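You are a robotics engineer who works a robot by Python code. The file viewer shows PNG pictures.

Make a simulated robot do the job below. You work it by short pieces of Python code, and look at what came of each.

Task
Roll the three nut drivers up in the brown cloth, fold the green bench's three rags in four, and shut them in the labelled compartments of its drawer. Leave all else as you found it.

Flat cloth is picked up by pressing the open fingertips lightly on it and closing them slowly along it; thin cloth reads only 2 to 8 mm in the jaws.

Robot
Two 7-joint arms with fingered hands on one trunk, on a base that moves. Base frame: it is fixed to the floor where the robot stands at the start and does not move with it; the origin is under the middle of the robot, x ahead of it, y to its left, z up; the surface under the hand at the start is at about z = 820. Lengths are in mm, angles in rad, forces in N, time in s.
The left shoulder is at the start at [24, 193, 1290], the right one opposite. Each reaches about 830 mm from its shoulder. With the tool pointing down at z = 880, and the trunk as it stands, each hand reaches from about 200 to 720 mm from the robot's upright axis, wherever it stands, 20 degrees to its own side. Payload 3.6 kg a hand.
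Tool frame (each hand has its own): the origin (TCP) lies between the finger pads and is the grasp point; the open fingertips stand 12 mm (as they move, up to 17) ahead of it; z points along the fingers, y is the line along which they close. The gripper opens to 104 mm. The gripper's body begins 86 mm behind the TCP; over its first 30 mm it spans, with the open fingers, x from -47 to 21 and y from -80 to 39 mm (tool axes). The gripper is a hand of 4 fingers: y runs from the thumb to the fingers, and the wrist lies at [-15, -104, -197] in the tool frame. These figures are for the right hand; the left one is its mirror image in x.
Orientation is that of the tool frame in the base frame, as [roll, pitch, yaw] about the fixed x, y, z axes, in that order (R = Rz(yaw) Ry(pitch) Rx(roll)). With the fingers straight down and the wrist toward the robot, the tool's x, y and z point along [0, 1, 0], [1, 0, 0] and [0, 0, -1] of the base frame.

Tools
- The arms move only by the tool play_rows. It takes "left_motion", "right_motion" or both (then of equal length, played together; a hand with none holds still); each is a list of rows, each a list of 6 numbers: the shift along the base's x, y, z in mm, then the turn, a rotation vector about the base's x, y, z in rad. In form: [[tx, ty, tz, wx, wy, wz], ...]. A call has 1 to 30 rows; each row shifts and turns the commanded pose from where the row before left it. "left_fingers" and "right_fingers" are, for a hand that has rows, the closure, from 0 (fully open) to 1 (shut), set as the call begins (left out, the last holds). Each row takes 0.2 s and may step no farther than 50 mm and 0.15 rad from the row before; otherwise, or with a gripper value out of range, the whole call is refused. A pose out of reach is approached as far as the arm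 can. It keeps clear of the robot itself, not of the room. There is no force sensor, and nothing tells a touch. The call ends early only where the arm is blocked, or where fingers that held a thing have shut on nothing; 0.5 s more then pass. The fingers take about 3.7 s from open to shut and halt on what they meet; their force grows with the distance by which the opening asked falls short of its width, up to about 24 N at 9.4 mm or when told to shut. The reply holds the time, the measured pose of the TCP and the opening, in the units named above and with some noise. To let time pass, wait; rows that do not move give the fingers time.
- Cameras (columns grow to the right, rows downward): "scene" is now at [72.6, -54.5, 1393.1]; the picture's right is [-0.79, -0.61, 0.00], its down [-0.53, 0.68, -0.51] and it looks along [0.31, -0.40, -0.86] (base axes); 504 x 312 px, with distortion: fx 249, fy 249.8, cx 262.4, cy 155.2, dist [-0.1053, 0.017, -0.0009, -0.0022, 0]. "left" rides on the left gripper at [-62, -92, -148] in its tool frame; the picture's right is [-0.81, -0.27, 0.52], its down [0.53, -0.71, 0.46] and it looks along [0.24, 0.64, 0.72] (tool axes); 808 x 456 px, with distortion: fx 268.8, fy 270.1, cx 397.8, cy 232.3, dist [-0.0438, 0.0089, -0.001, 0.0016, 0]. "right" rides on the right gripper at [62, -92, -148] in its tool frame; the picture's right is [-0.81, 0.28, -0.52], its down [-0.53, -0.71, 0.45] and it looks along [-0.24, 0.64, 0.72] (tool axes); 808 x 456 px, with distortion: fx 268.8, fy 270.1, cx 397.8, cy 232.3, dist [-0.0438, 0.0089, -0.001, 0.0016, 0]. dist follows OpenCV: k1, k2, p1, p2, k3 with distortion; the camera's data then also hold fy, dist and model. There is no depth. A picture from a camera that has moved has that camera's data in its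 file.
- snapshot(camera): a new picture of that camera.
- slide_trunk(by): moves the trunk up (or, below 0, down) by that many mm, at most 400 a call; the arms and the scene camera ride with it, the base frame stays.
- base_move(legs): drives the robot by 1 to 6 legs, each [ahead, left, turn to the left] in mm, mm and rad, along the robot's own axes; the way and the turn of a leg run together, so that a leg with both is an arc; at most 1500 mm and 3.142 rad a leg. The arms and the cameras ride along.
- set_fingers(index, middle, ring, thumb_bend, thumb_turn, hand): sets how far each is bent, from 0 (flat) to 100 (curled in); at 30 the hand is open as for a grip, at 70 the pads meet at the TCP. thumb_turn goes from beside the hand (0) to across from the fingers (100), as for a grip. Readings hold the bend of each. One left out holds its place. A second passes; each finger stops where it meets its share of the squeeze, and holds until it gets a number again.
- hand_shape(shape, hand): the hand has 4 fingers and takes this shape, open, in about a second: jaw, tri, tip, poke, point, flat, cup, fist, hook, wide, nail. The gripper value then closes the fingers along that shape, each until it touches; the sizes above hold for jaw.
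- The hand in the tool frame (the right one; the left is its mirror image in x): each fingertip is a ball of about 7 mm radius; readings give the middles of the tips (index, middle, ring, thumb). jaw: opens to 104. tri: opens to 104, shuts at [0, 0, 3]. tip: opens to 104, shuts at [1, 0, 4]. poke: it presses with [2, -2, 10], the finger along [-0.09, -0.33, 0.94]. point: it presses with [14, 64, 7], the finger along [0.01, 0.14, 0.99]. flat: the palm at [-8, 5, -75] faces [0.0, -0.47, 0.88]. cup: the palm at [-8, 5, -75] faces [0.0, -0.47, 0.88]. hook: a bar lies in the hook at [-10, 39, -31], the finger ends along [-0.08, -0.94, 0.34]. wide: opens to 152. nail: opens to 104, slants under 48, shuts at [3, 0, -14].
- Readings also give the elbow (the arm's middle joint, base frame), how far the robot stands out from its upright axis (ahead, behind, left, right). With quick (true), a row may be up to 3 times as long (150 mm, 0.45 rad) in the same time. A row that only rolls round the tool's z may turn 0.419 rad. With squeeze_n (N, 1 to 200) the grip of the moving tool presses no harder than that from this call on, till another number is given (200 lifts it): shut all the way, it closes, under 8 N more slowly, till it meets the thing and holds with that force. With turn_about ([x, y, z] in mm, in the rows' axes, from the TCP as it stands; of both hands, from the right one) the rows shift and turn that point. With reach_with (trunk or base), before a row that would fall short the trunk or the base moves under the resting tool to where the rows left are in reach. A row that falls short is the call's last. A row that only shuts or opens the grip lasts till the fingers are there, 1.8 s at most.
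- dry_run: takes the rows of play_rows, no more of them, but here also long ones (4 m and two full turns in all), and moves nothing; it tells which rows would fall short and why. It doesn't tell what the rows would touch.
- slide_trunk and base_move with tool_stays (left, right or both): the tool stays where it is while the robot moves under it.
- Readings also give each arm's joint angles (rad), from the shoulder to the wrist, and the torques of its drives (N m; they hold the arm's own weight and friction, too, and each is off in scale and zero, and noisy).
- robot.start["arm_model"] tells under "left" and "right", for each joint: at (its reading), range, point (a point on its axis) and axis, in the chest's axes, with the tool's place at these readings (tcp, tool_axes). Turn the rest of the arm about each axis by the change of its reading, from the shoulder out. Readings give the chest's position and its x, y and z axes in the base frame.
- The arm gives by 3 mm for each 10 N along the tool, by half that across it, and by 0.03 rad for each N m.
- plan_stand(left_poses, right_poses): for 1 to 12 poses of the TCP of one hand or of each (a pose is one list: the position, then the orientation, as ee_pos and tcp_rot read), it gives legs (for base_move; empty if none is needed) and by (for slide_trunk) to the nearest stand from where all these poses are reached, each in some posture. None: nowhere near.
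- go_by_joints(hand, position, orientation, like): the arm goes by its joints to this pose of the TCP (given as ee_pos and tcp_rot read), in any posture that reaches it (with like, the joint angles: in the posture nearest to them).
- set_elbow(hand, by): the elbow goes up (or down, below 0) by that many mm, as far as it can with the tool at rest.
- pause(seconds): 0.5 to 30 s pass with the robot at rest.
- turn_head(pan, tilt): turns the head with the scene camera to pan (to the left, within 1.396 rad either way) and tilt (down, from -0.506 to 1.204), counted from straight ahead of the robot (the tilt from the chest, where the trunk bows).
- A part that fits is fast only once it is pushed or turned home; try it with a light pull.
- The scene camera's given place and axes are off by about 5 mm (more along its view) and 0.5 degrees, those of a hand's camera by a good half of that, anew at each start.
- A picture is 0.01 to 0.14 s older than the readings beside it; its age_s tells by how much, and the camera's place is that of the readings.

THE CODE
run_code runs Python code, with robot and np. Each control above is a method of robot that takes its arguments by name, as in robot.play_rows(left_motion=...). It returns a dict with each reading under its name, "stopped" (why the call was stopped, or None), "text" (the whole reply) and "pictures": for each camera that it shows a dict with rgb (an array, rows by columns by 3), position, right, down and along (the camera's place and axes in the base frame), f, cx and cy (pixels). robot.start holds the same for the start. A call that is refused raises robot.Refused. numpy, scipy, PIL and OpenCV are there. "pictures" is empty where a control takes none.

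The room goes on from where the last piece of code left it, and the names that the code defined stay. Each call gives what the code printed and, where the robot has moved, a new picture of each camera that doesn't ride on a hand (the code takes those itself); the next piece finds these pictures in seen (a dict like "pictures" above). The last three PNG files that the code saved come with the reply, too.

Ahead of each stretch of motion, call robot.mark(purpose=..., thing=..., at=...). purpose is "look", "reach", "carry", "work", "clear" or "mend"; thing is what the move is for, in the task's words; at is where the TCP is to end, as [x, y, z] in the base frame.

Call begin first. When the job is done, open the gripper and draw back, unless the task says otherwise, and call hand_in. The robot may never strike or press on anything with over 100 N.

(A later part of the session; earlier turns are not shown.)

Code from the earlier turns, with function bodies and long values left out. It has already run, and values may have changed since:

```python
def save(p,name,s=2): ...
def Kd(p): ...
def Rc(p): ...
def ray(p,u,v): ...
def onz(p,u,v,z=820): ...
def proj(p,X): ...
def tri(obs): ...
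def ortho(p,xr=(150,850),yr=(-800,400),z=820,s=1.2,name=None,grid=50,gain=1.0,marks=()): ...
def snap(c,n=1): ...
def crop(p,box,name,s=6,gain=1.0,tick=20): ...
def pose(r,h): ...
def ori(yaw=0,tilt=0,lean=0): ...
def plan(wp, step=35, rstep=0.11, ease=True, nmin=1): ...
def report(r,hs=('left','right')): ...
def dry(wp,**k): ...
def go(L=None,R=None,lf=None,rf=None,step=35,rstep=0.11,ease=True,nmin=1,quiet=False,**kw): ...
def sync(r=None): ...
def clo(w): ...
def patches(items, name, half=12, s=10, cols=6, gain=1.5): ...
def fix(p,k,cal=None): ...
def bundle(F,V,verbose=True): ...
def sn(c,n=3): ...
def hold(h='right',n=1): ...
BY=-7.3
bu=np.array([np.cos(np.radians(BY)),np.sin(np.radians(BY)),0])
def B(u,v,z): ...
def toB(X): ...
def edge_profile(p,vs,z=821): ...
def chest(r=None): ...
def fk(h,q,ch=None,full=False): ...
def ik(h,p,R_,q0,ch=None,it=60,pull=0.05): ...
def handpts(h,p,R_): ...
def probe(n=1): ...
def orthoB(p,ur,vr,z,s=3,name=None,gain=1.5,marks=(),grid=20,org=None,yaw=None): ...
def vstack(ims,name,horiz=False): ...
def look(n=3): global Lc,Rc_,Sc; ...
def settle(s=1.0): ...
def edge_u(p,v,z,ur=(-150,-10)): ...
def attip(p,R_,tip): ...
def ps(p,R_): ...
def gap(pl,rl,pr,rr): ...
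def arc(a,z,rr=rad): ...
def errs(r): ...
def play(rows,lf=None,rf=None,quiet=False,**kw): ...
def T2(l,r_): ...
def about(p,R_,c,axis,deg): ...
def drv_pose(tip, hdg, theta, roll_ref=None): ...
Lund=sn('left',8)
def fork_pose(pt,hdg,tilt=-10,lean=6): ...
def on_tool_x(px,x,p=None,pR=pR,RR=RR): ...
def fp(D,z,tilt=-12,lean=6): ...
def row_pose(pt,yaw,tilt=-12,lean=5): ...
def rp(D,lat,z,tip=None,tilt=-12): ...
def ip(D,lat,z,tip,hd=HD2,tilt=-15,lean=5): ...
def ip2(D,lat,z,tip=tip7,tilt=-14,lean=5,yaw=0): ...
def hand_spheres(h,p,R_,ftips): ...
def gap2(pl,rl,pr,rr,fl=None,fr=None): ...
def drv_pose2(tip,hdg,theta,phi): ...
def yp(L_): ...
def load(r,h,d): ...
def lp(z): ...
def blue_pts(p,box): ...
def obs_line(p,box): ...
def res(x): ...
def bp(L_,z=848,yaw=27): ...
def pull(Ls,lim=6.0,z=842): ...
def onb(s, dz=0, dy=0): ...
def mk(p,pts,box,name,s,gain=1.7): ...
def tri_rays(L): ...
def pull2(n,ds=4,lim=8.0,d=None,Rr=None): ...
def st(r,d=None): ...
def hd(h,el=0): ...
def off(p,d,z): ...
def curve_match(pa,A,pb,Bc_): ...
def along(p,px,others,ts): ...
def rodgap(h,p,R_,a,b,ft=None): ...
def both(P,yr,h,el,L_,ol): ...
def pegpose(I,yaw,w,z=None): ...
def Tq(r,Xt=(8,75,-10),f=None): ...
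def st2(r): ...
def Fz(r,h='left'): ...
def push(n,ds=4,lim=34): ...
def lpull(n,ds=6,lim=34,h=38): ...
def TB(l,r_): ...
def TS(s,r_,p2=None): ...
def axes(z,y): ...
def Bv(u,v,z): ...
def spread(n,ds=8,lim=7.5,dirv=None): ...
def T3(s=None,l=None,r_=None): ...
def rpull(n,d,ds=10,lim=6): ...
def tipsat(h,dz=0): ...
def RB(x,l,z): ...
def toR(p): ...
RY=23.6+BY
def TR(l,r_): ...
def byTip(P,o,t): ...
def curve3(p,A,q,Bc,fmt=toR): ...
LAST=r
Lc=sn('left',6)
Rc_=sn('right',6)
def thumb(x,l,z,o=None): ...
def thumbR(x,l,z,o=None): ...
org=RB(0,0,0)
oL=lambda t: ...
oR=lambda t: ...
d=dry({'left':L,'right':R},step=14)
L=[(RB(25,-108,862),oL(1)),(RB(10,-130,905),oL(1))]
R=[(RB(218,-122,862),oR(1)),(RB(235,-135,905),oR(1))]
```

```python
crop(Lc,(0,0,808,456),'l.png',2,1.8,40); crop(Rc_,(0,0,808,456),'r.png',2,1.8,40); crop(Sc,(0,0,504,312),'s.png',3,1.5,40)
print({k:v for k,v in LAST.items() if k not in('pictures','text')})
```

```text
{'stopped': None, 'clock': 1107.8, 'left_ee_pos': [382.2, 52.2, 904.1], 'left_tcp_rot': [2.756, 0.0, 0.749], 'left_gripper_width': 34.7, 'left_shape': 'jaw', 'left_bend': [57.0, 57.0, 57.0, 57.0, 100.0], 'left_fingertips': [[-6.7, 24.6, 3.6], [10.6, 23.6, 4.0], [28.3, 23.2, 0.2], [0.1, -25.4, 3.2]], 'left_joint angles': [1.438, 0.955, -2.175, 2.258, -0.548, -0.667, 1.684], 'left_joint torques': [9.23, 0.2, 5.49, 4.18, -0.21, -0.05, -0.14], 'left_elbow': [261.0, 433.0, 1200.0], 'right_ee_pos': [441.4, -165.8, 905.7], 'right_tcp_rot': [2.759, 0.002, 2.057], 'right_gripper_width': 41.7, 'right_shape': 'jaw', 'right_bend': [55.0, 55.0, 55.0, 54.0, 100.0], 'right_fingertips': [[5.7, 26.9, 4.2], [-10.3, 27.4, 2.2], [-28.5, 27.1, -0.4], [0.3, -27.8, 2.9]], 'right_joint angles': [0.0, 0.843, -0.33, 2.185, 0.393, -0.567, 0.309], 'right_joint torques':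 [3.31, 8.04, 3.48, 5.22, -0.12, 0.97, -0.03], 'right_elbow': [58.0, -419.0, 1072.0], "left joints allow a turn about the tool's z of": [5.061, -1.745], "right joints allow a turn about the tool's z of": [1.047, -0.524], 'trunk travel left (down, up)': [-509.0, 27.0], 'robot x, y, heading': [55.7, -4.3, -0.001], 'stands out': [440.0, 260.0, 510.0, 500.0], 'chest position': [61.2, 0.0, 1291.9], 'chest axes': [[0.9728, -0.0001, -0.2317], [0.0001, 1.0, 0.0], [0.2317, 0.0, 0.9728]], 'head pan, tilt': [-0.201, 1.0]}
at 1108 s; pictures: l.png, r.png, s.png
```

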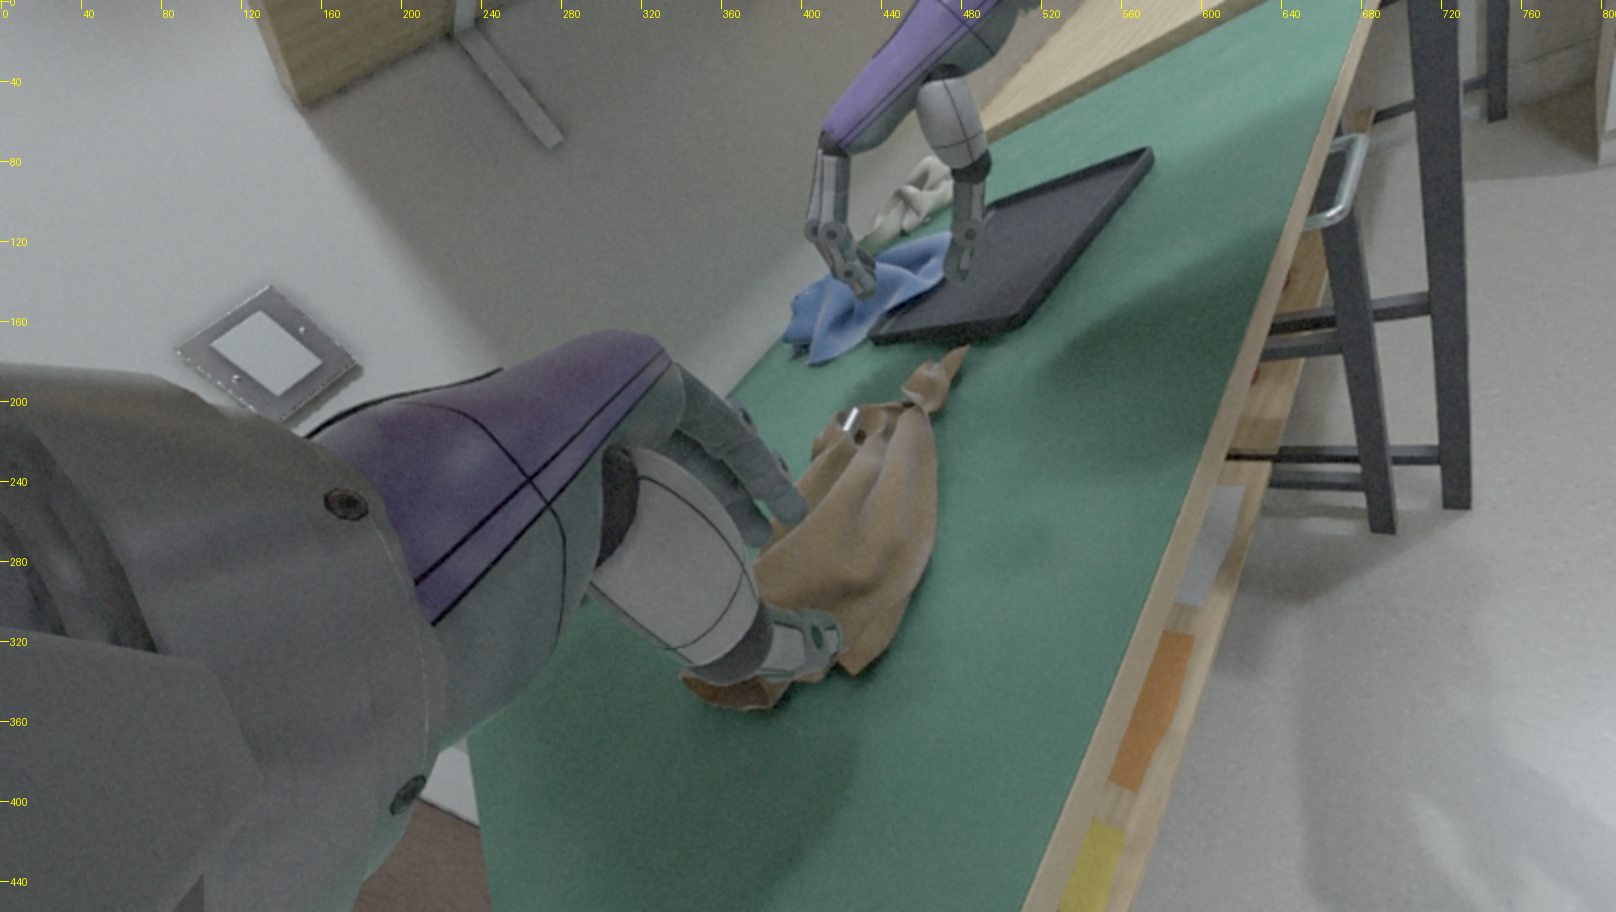

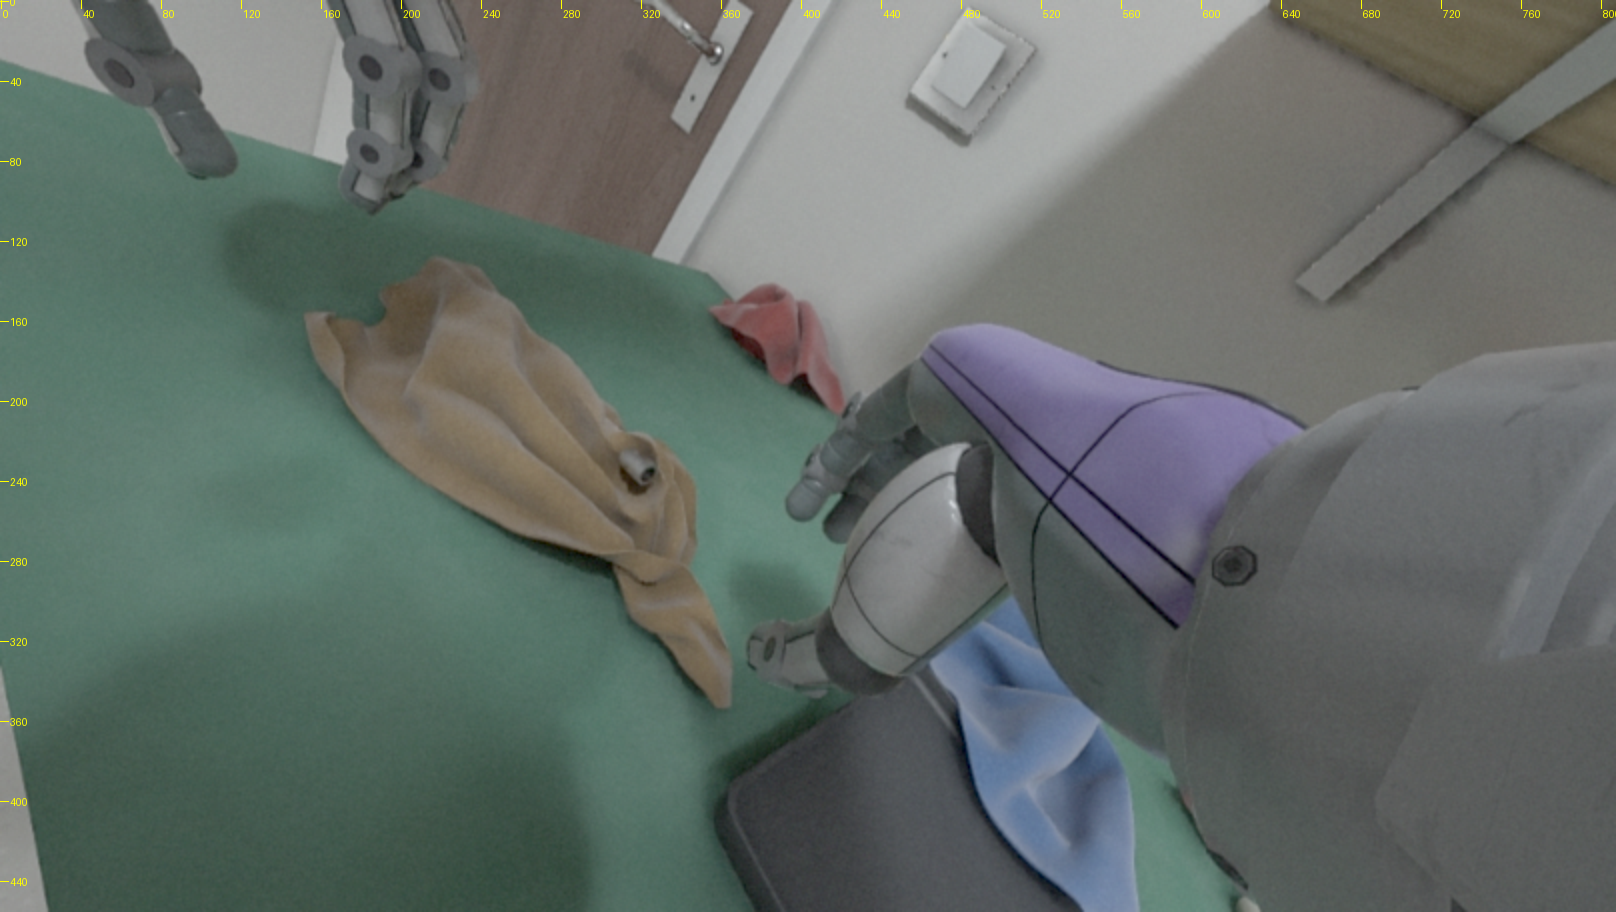

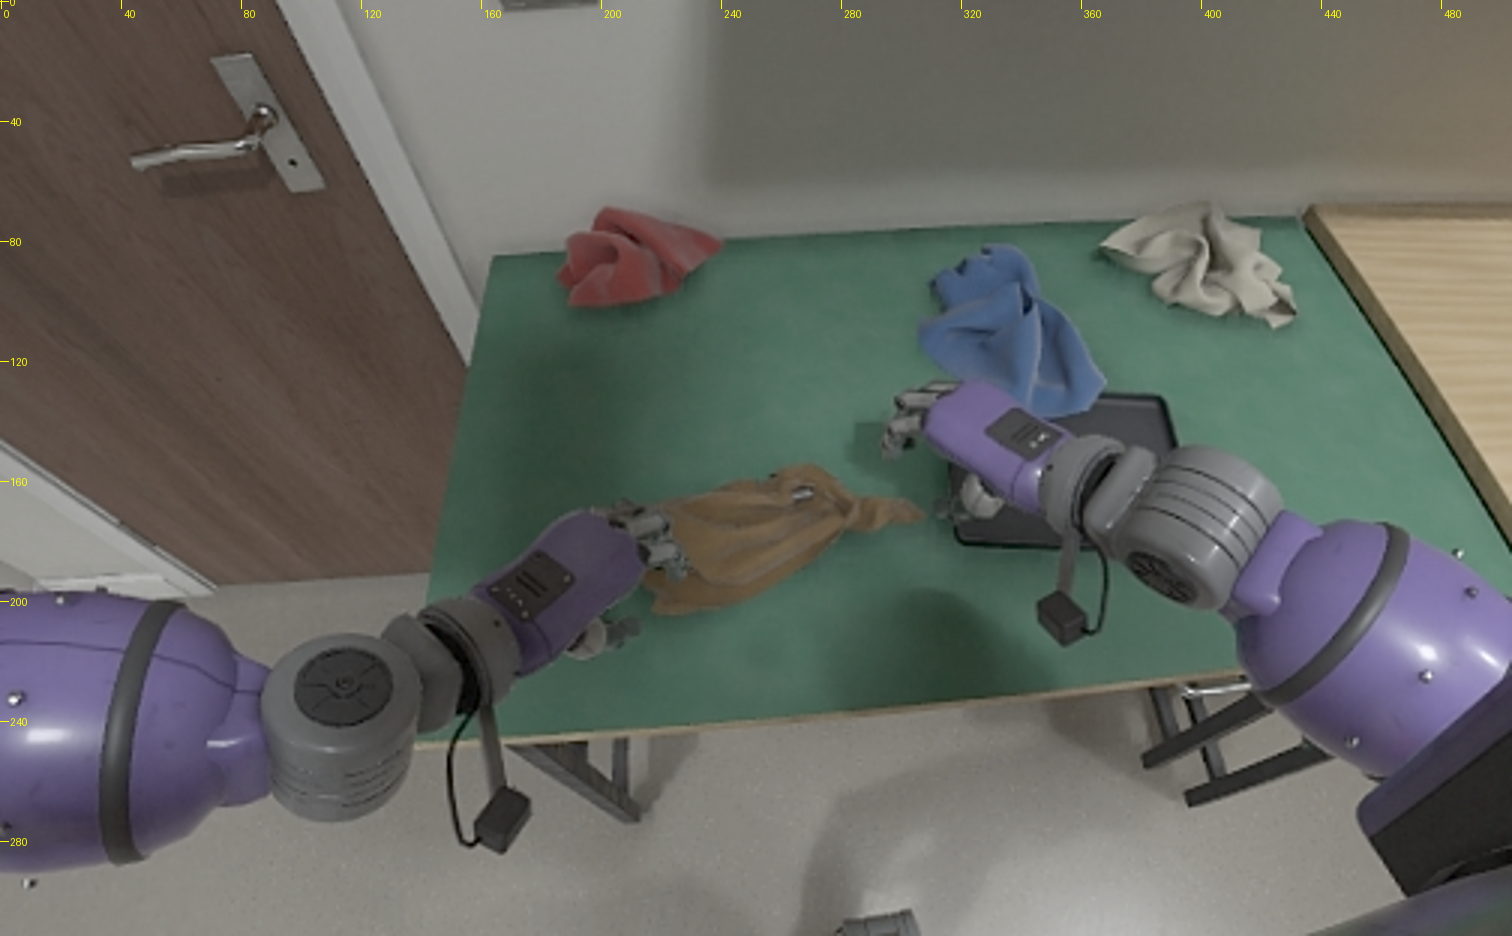

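```python
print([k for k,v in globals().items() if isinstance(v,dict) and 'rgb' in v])
P0=robot.start['pictures']; 
for k in P0: print(k,P0[k]['position'])
crop(P0['scene'],(0,0,504,312),'s.png',3,1.5,40); crop(P0['right'],(0,0,808,456),'r.png',2,1.8,40); crop(P0['left'],(0,0,808,456),'l.png',2,1.8,40)
X,e=tri([(Lc,666,110),(Sc,395,230)]); print(X.round(),toB(X).round(),e)
```

```text
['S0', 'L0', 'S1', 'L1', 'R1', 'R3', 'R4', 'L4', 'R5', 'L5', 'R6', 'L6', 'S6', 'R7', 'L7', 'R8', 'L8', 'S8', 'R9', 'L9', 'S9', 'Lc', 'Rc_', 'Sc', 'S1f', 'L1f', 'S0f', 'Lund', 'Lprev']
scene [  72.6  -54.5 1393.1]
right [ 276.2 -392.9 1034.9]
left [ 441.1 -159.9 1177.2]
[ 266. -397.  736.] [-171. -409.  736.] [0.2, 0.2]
at 1108 s; pictures: s.png, r.png, l.png
```

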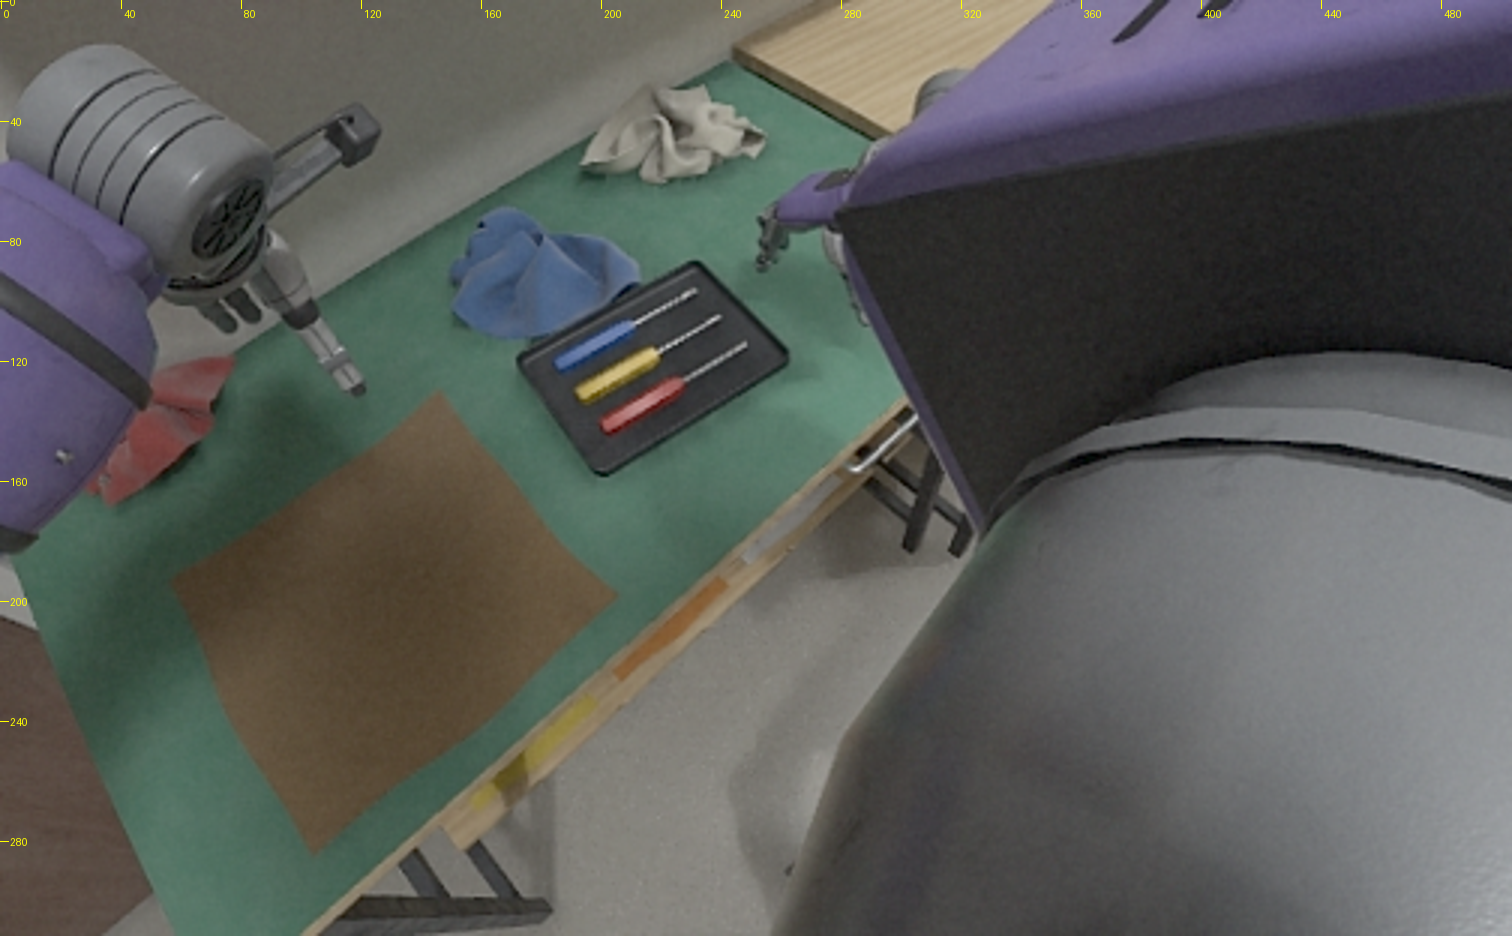

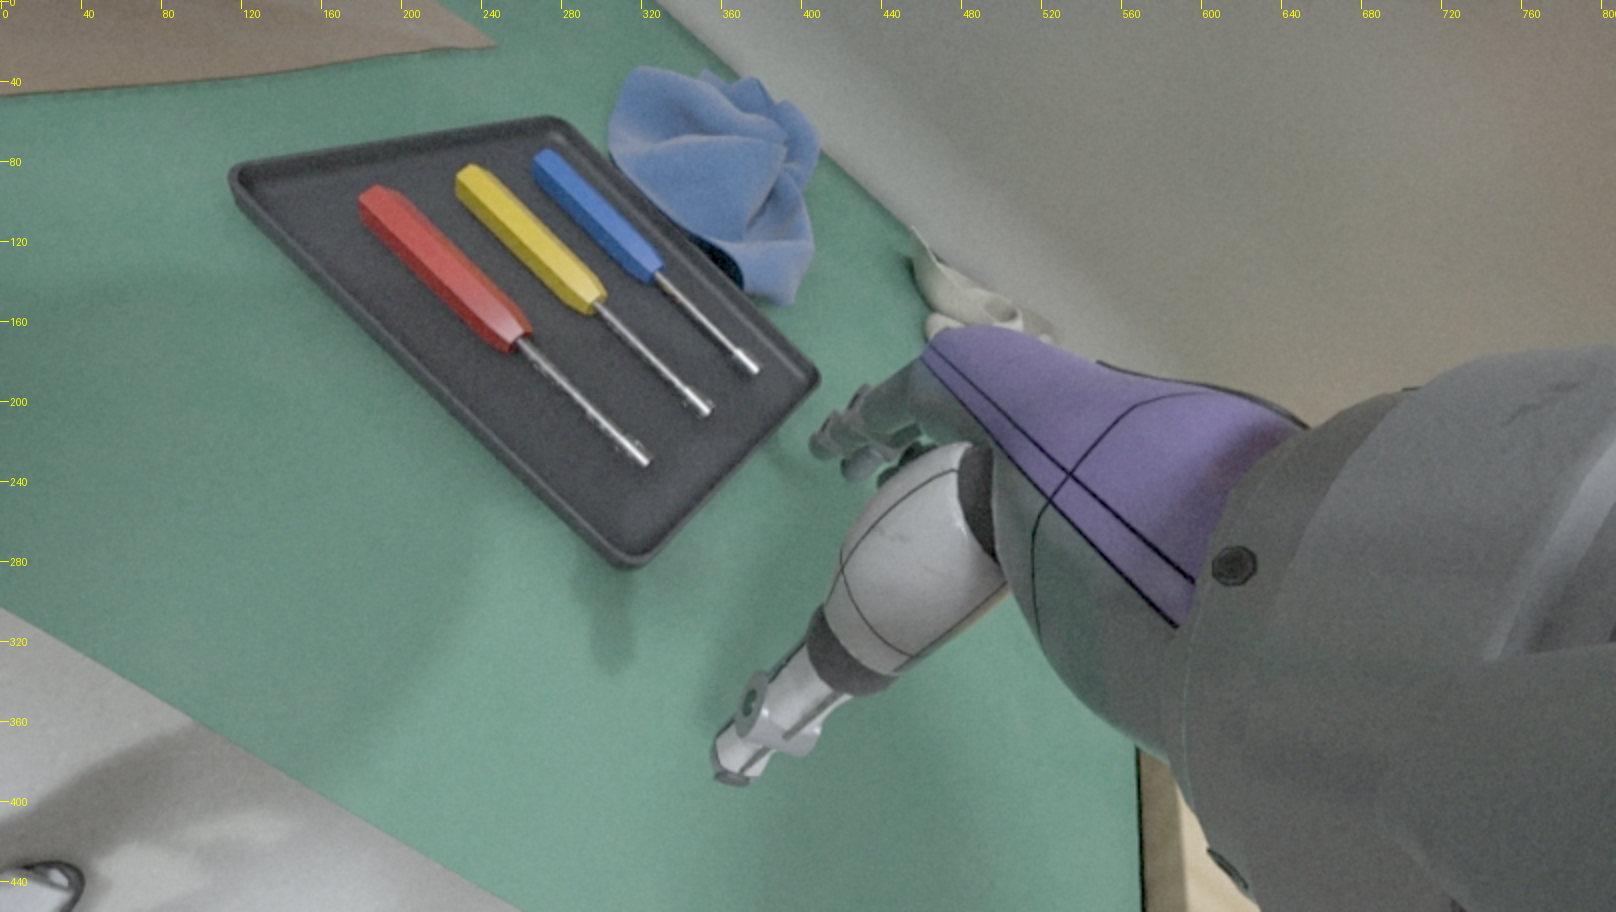

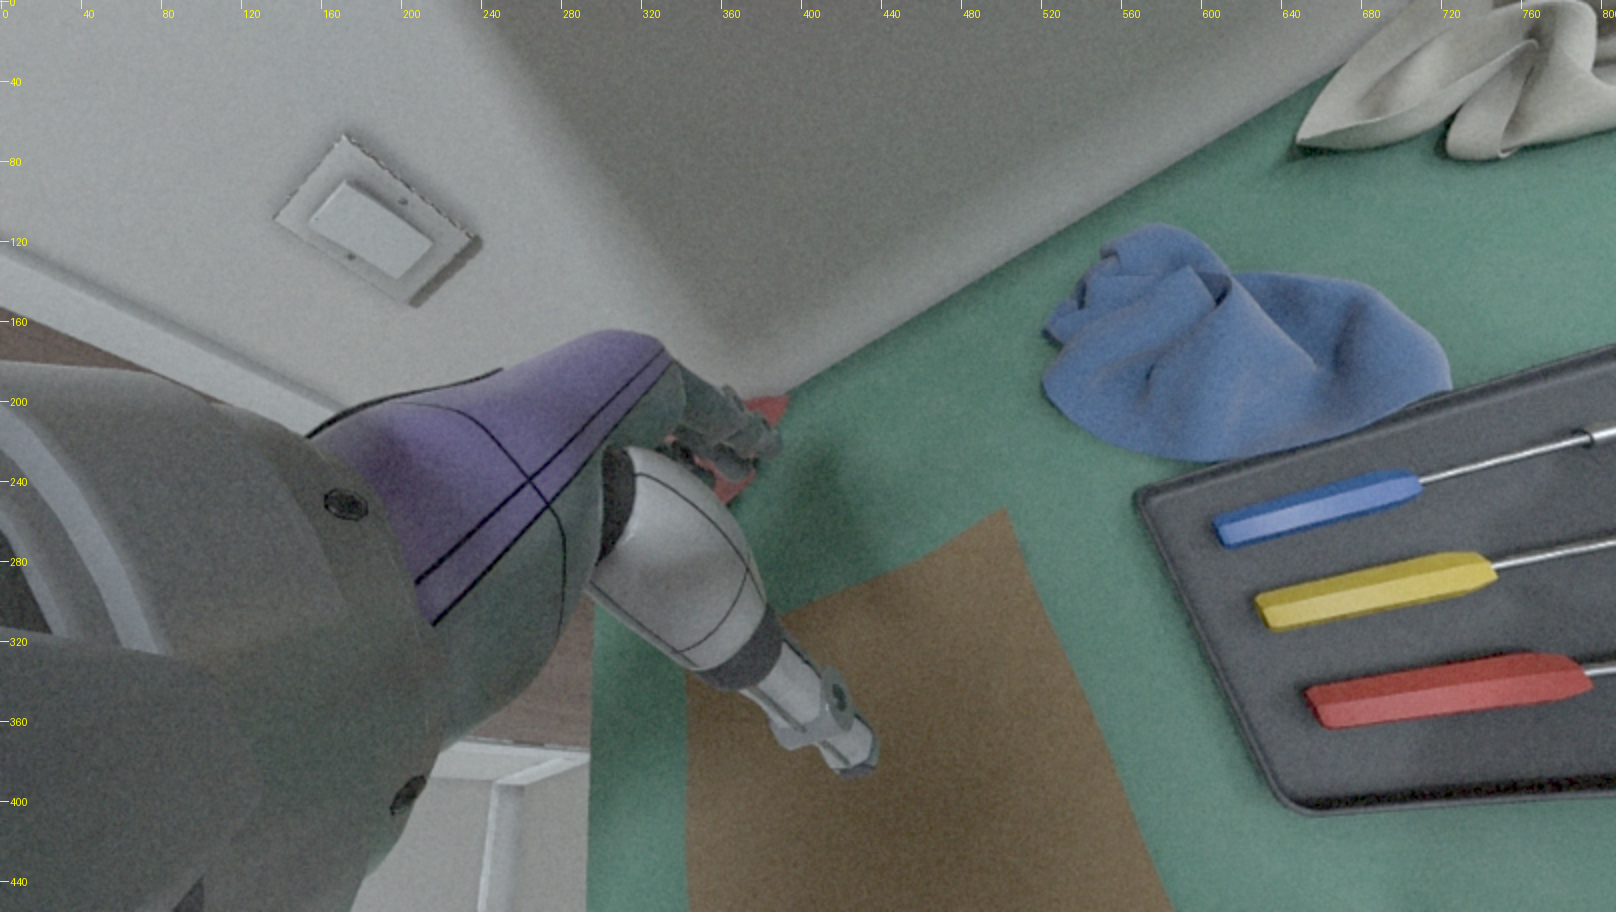

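```python
orthoB(Sc,(-250,400),(-800,280),825,1.4,'a.png',1.5,grid=50)
print(toB(np.array([55.7,-4.3,0])))
crop(Lc,(600,20,780,280),'l.png',5,1.8)
X,e=tri([(Lc,682,70),(Sprev if 'Sprev' in globals() else Sc,432,227)]); print(toB(X).round(),e)
am=robot.start['arm_model']['right']; print(am)
```

```text
[-429.75141434  -46.68459996    0.        ]
[-176. -518.  741.] [0.3, 0.3]
{'at': [-0.41417, 1.40569, 0.07383, 1.79402, 0.94073, -0.4496, 0.49777], 'range': [[-1.15192, 2.96706], [-0.40143, 2.56563], [-2.56563, 2.56563], [0.03491, 2.51327], [-2.86234, 2.86234], [-2.00713, 2.00713], [-3.00197, 3.00197]], 'point': [[20.0, -124.6, 0.0], [20.0, -192.6, 0.0], [13.8, -284.9, -14.1], [26.8, -500.7, -56.7], [117.1, -509.8, -90.2], [299.9, -469.4, -147.5], [341.8, -469.6, -183.1]], 'axis': [[0.0, -1.0, 0.0], [-0.9155, 0.0, 0.4024], [-0.0661, -0.9864, -0.1505], [0.3282, -0.1639, 0.9303], [0.9335, 0.2066, -0.293], [0.3098, -0.876, 0.3697], [0.7624, -0.0034, -0.6471]], 'slides': [False, False, False, False, False, False, False], 'tcp': [445.1, -455.3, -317.1], 'tool_axes': [[-0.001, 1.0, -0.0064], [0.9756, 0.0024, 0.2195], [0.2195, -0.0061, -0.9756]]}
at 1108 s; pictures: a.png, l.png
```

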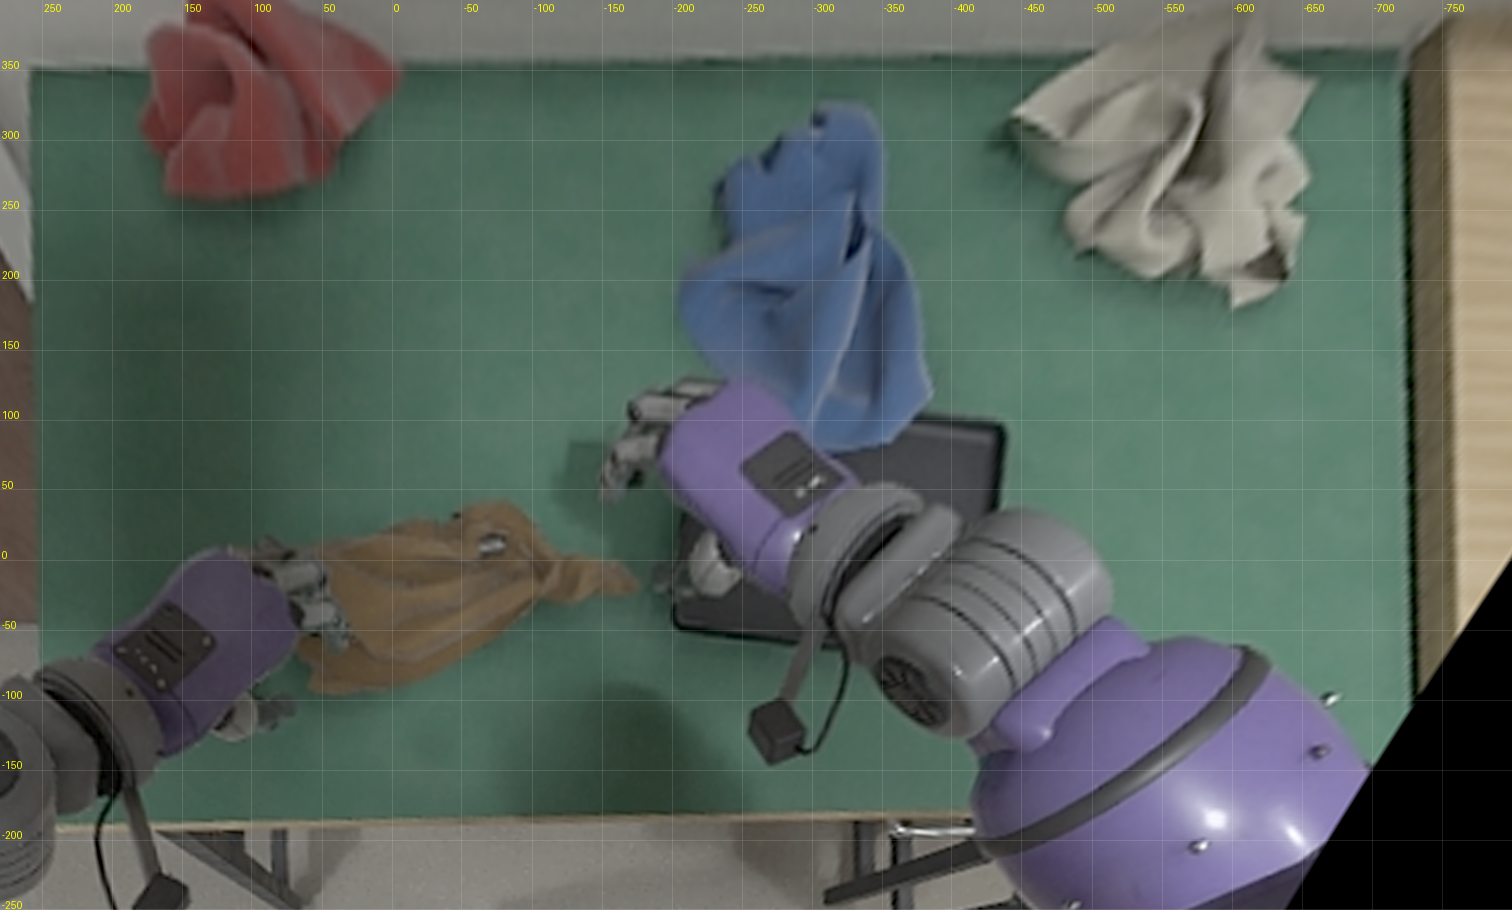

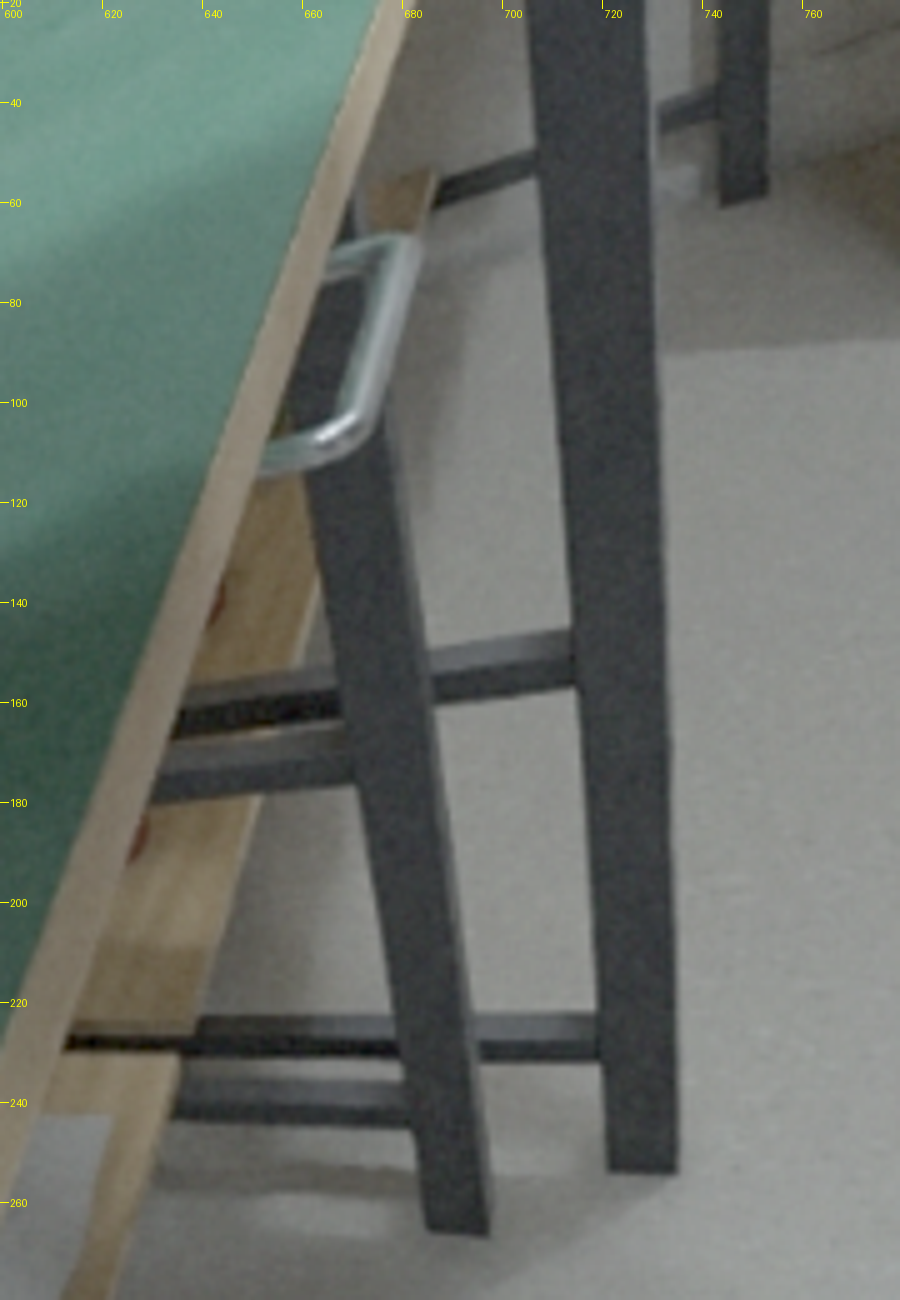

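```python
crop(Lund,(0,0,808,456),'l.png',2,2.2,40); print(toB(Lund['position']).round(), Lund['along'])
# reach tests for pulling the drawer
for t in (-60,-75,-90):
  for yw in (0,-20):
    P=[list(map(float,np.r_[B(u,-465,738),ori(BY+yw,t,0).as_euler('xyz')])) for u in (-230,-165,-300,-450)]
    r=robot.plan_stand(right_poses=P); print(t,yw,r['text'][:300])
```

```text
[-286.  109.  880.] [ 0.93021422 -0.36591608 -0.02840642]
-60 0 legs: [[-75.0, -75.0, 0.0]]
by: -200.0
-60 -20 legs: []
by: -300.0
-75 0 legs: [[-75.0, 0.0, 0.0]]
by: -300.0
-75 -20 legs: []
by: -400.0
-90 0 legs: [[-75.0, -75.0, 0.0]]
by: -300.0
-90 -20 legs: []
by: -400.0
at 1108 s; pictures: scene, l.png
```

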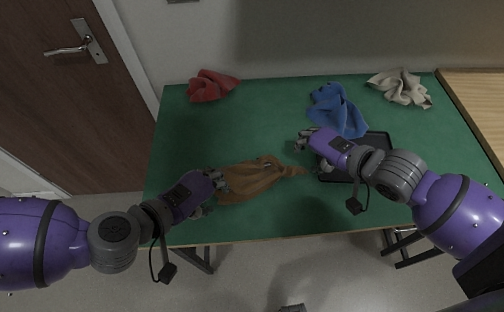

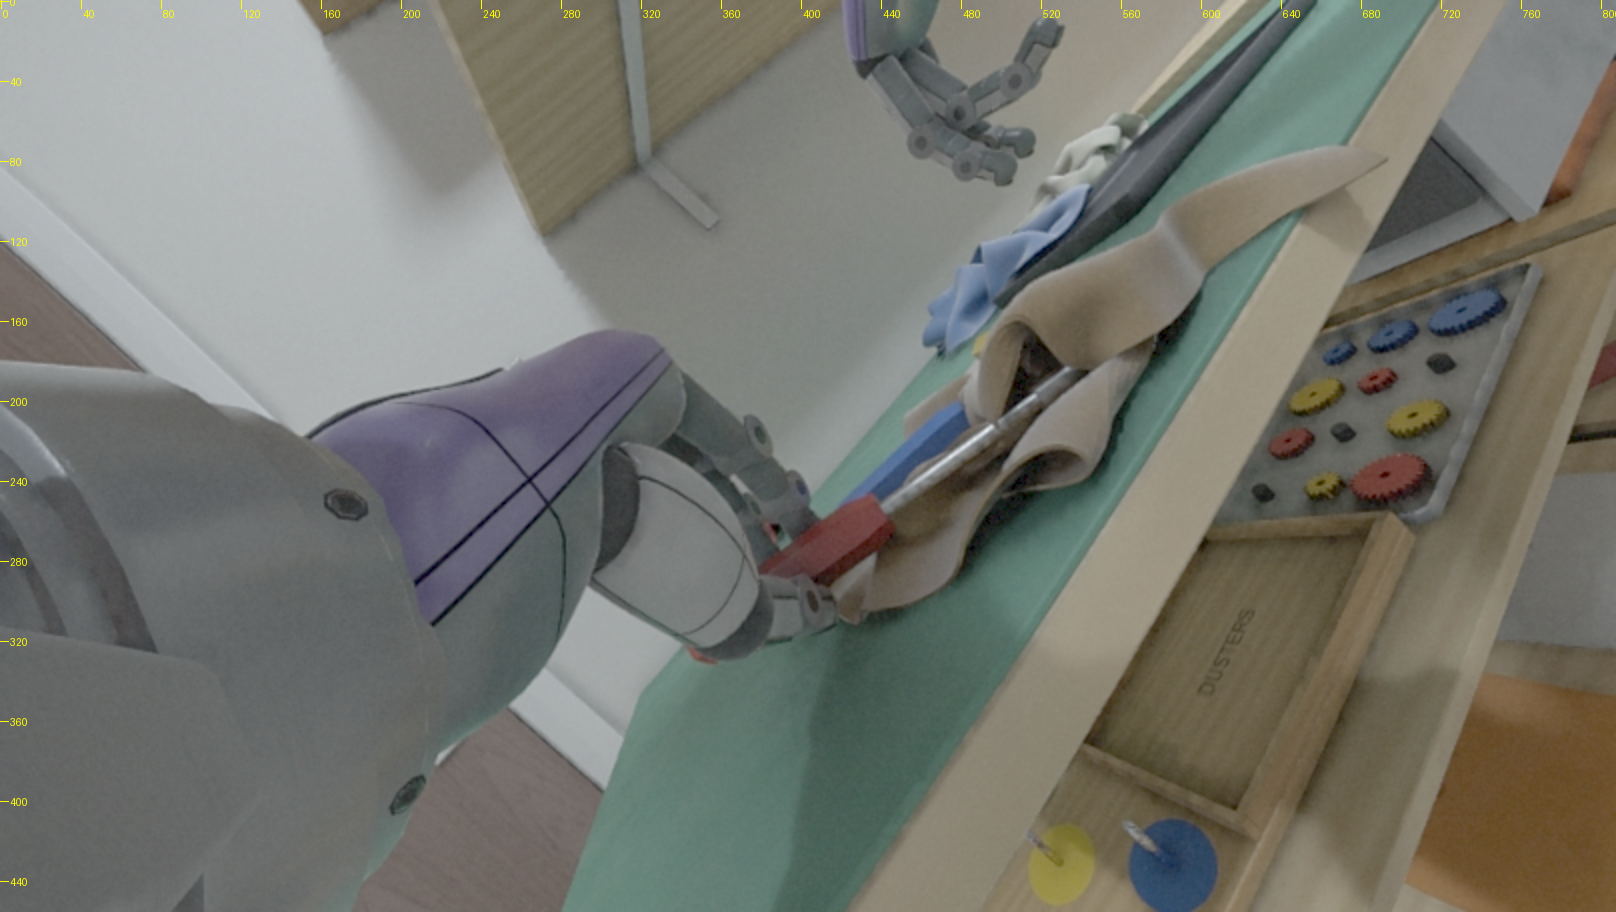

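```python
def onu(p,px,py,u):
    r=ray(p,px,py); o=np.array(p['position'],float); ob=toB(o); t=(u-ob[0])/(r@bu); return toB(o+t*r)
for u in (-150,-135,-120): print(u,onu(Lund,762,109,u).round(),onu(Lund,719,62,u).round())
c,Cm=chest(); print(c,Cm)
print(robot.start['chest position'],robot.start['chest axes'])
```

```text
-150 [-150. -218.  718.] [-150. -221.  772.]
-135 [-135. -254.  700.] [-135. -257.  760.]
-120 [-120. -290.  682.] [-120. -294.  748.]
[  61.2    0.  1291.9] [[ 9.728e-01  1.000e-04  2.317e-01]
 [-1.000e-04  1.000e+00  0.000e+00]
 [-2.317e-01  0.000e+00  9.728e-01]]
[4.7, 0.0, 1294.4] [[0.9751, 0.0, -0.2218], [0.0, 1.0, 0.0], [0.2218, 0.0, 0.9751]]
at 1108 s; pictures: none, as the robot has not moved
```

```python
ims=[orthoB(p,(-120,60),(-190,130),z,3,None,1.8) for p,z in ((Sc,835),(Rc_,822),(Lc,822))]
for i,n in zip(ims,'abc'): i.save(n+'.png')
print('socket',T3((269,163.5),(427,204),(323,236)))
print('tip',T3((307,171),(484,172),(364,353)))
print('K3 corner',T3((217,203),(426,337),(152,156)))
```

```text
socket (array([-13., -76., 866.]), array([2.4, 1.7, 2. ]), 165)
tip (array([ -24., -175.,  834.]), array([3.1, 2.2, 1.3]), 252)
K3 corner (array([-96.,  58., 835.]), array([1.6, 0.8, 1. ]), 72)
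at 1108 s; pictures: a.png, b.png, c.png
```

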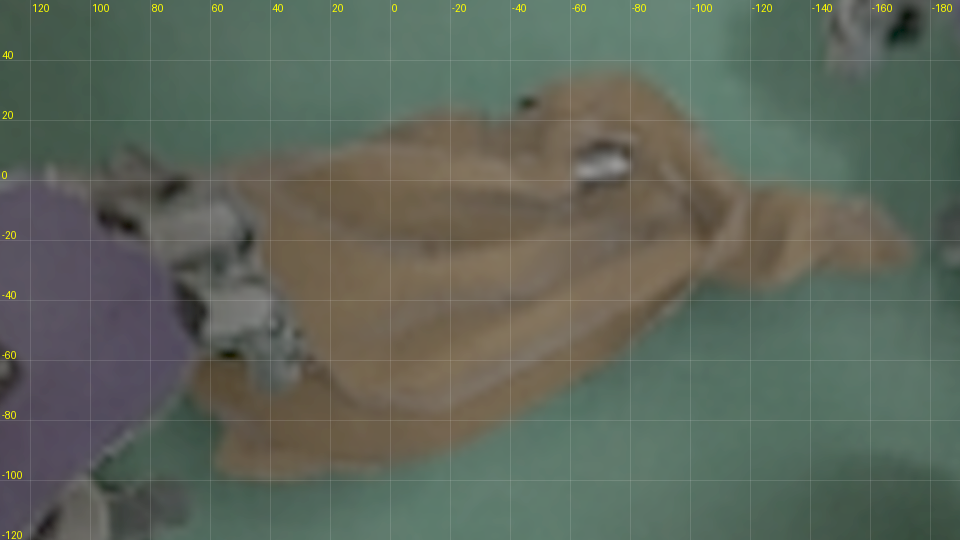

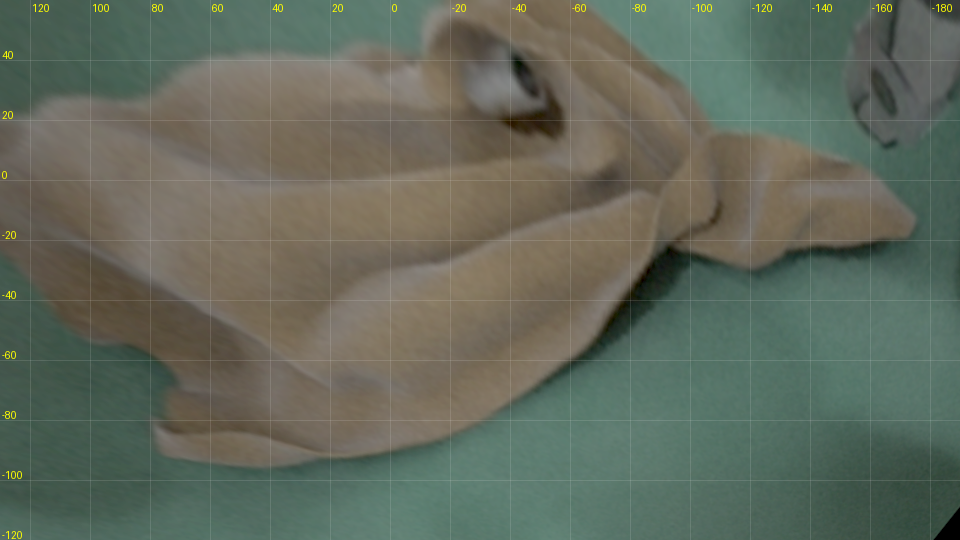

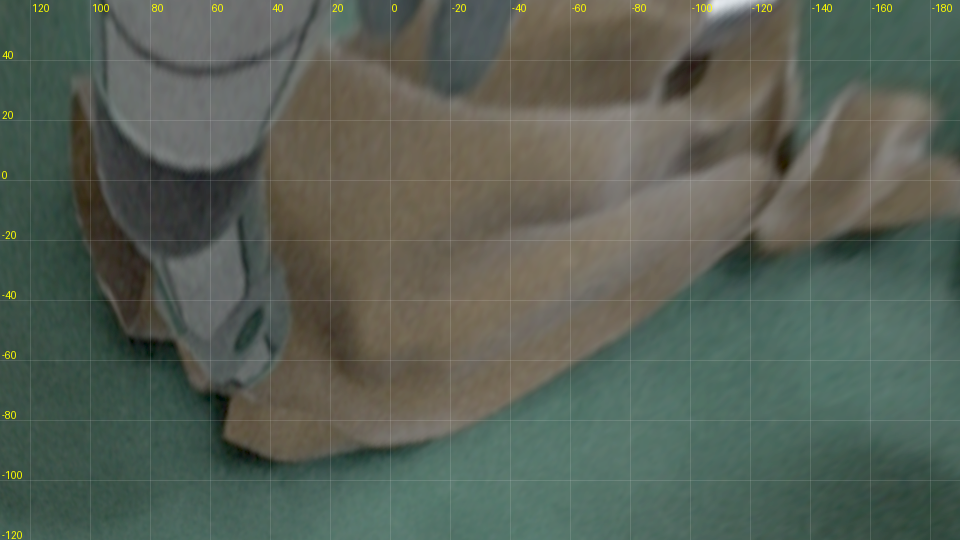

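```python
oG=ori(BY+10,-2,0); G=B(-33,7,834.5)
R=[(B(-28,-70,915),ori(BY+20,-10,0)),(G+[0,0,62],oG)]
L=[(B(-100,130,945),ori(BY-35,-18,0)),(B(-20,215,960),ori(BY-25,-15,0))]
d=dry({'left':L,'right':R},step=30)
for a,b in zip(L,R): print(gap2(*a,*b))
if 'every row' in d['text']:
    robot.mark(purpose='reach',thing='the roll of nut drivers',at=list(map(float,G)))
    r=go(L=L,R=R,rf=0.0,step=26)
    look(3)
    tp=tipsat('right',62)
    mk(Rc_,tp,(250,130,560,456),'r.png',4); mk(Lc,tp,(380,60,808,456),'l.png',3); orthoB(Sc,(-120,60),(-190,130),835,3,'s.png',1.8,marks=tp)
```

```text
dry 9 every row is in reach
left fingertips at the last pose, as now bent (base frame): [[512.0, 185.0, 962.0], [520.0, 200.0, 963.0], [529.0, 215.0, 966.0], [475.0, 216.0, 951.0]]
right fingertips at the last pose, as now bent (base frame): [[483.0, 6.0, 894.0], [484.0, -11.0, 895.0], [484.0, -28.0, 898.0], [428.0, -3.0, 893.0]]
(np.float64(148.8), 15, 28)
(np.float64(123.2), 28, 28)
left pos [495.4 203.5 959.6] err [ 0.   0.3 -0.4] rerr [-0.1 -0.4  0.1] w 34.7 bend [57.0, 57.0, 57.0, 57.0, 100.0] elbow [207.0, 479.0, 1273.0]
right pos [455.7  -1.8 896.4] err [-0.4 -0.3 -0.1] rerr [-0.2  0.   0.2] w 103.6 bend [30.0, 30.0, 30.0, 30.0, 97.0] elbow [171.0, -230.0, 990.0]
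["left joints allow a turn about the tool's z of: [5.236, -2.443]", "right joints allow a turn about the tool's z of: [0.873, -4.189]"]
at 1110 s; pictures: scene, r.png, l.png, s.png
```

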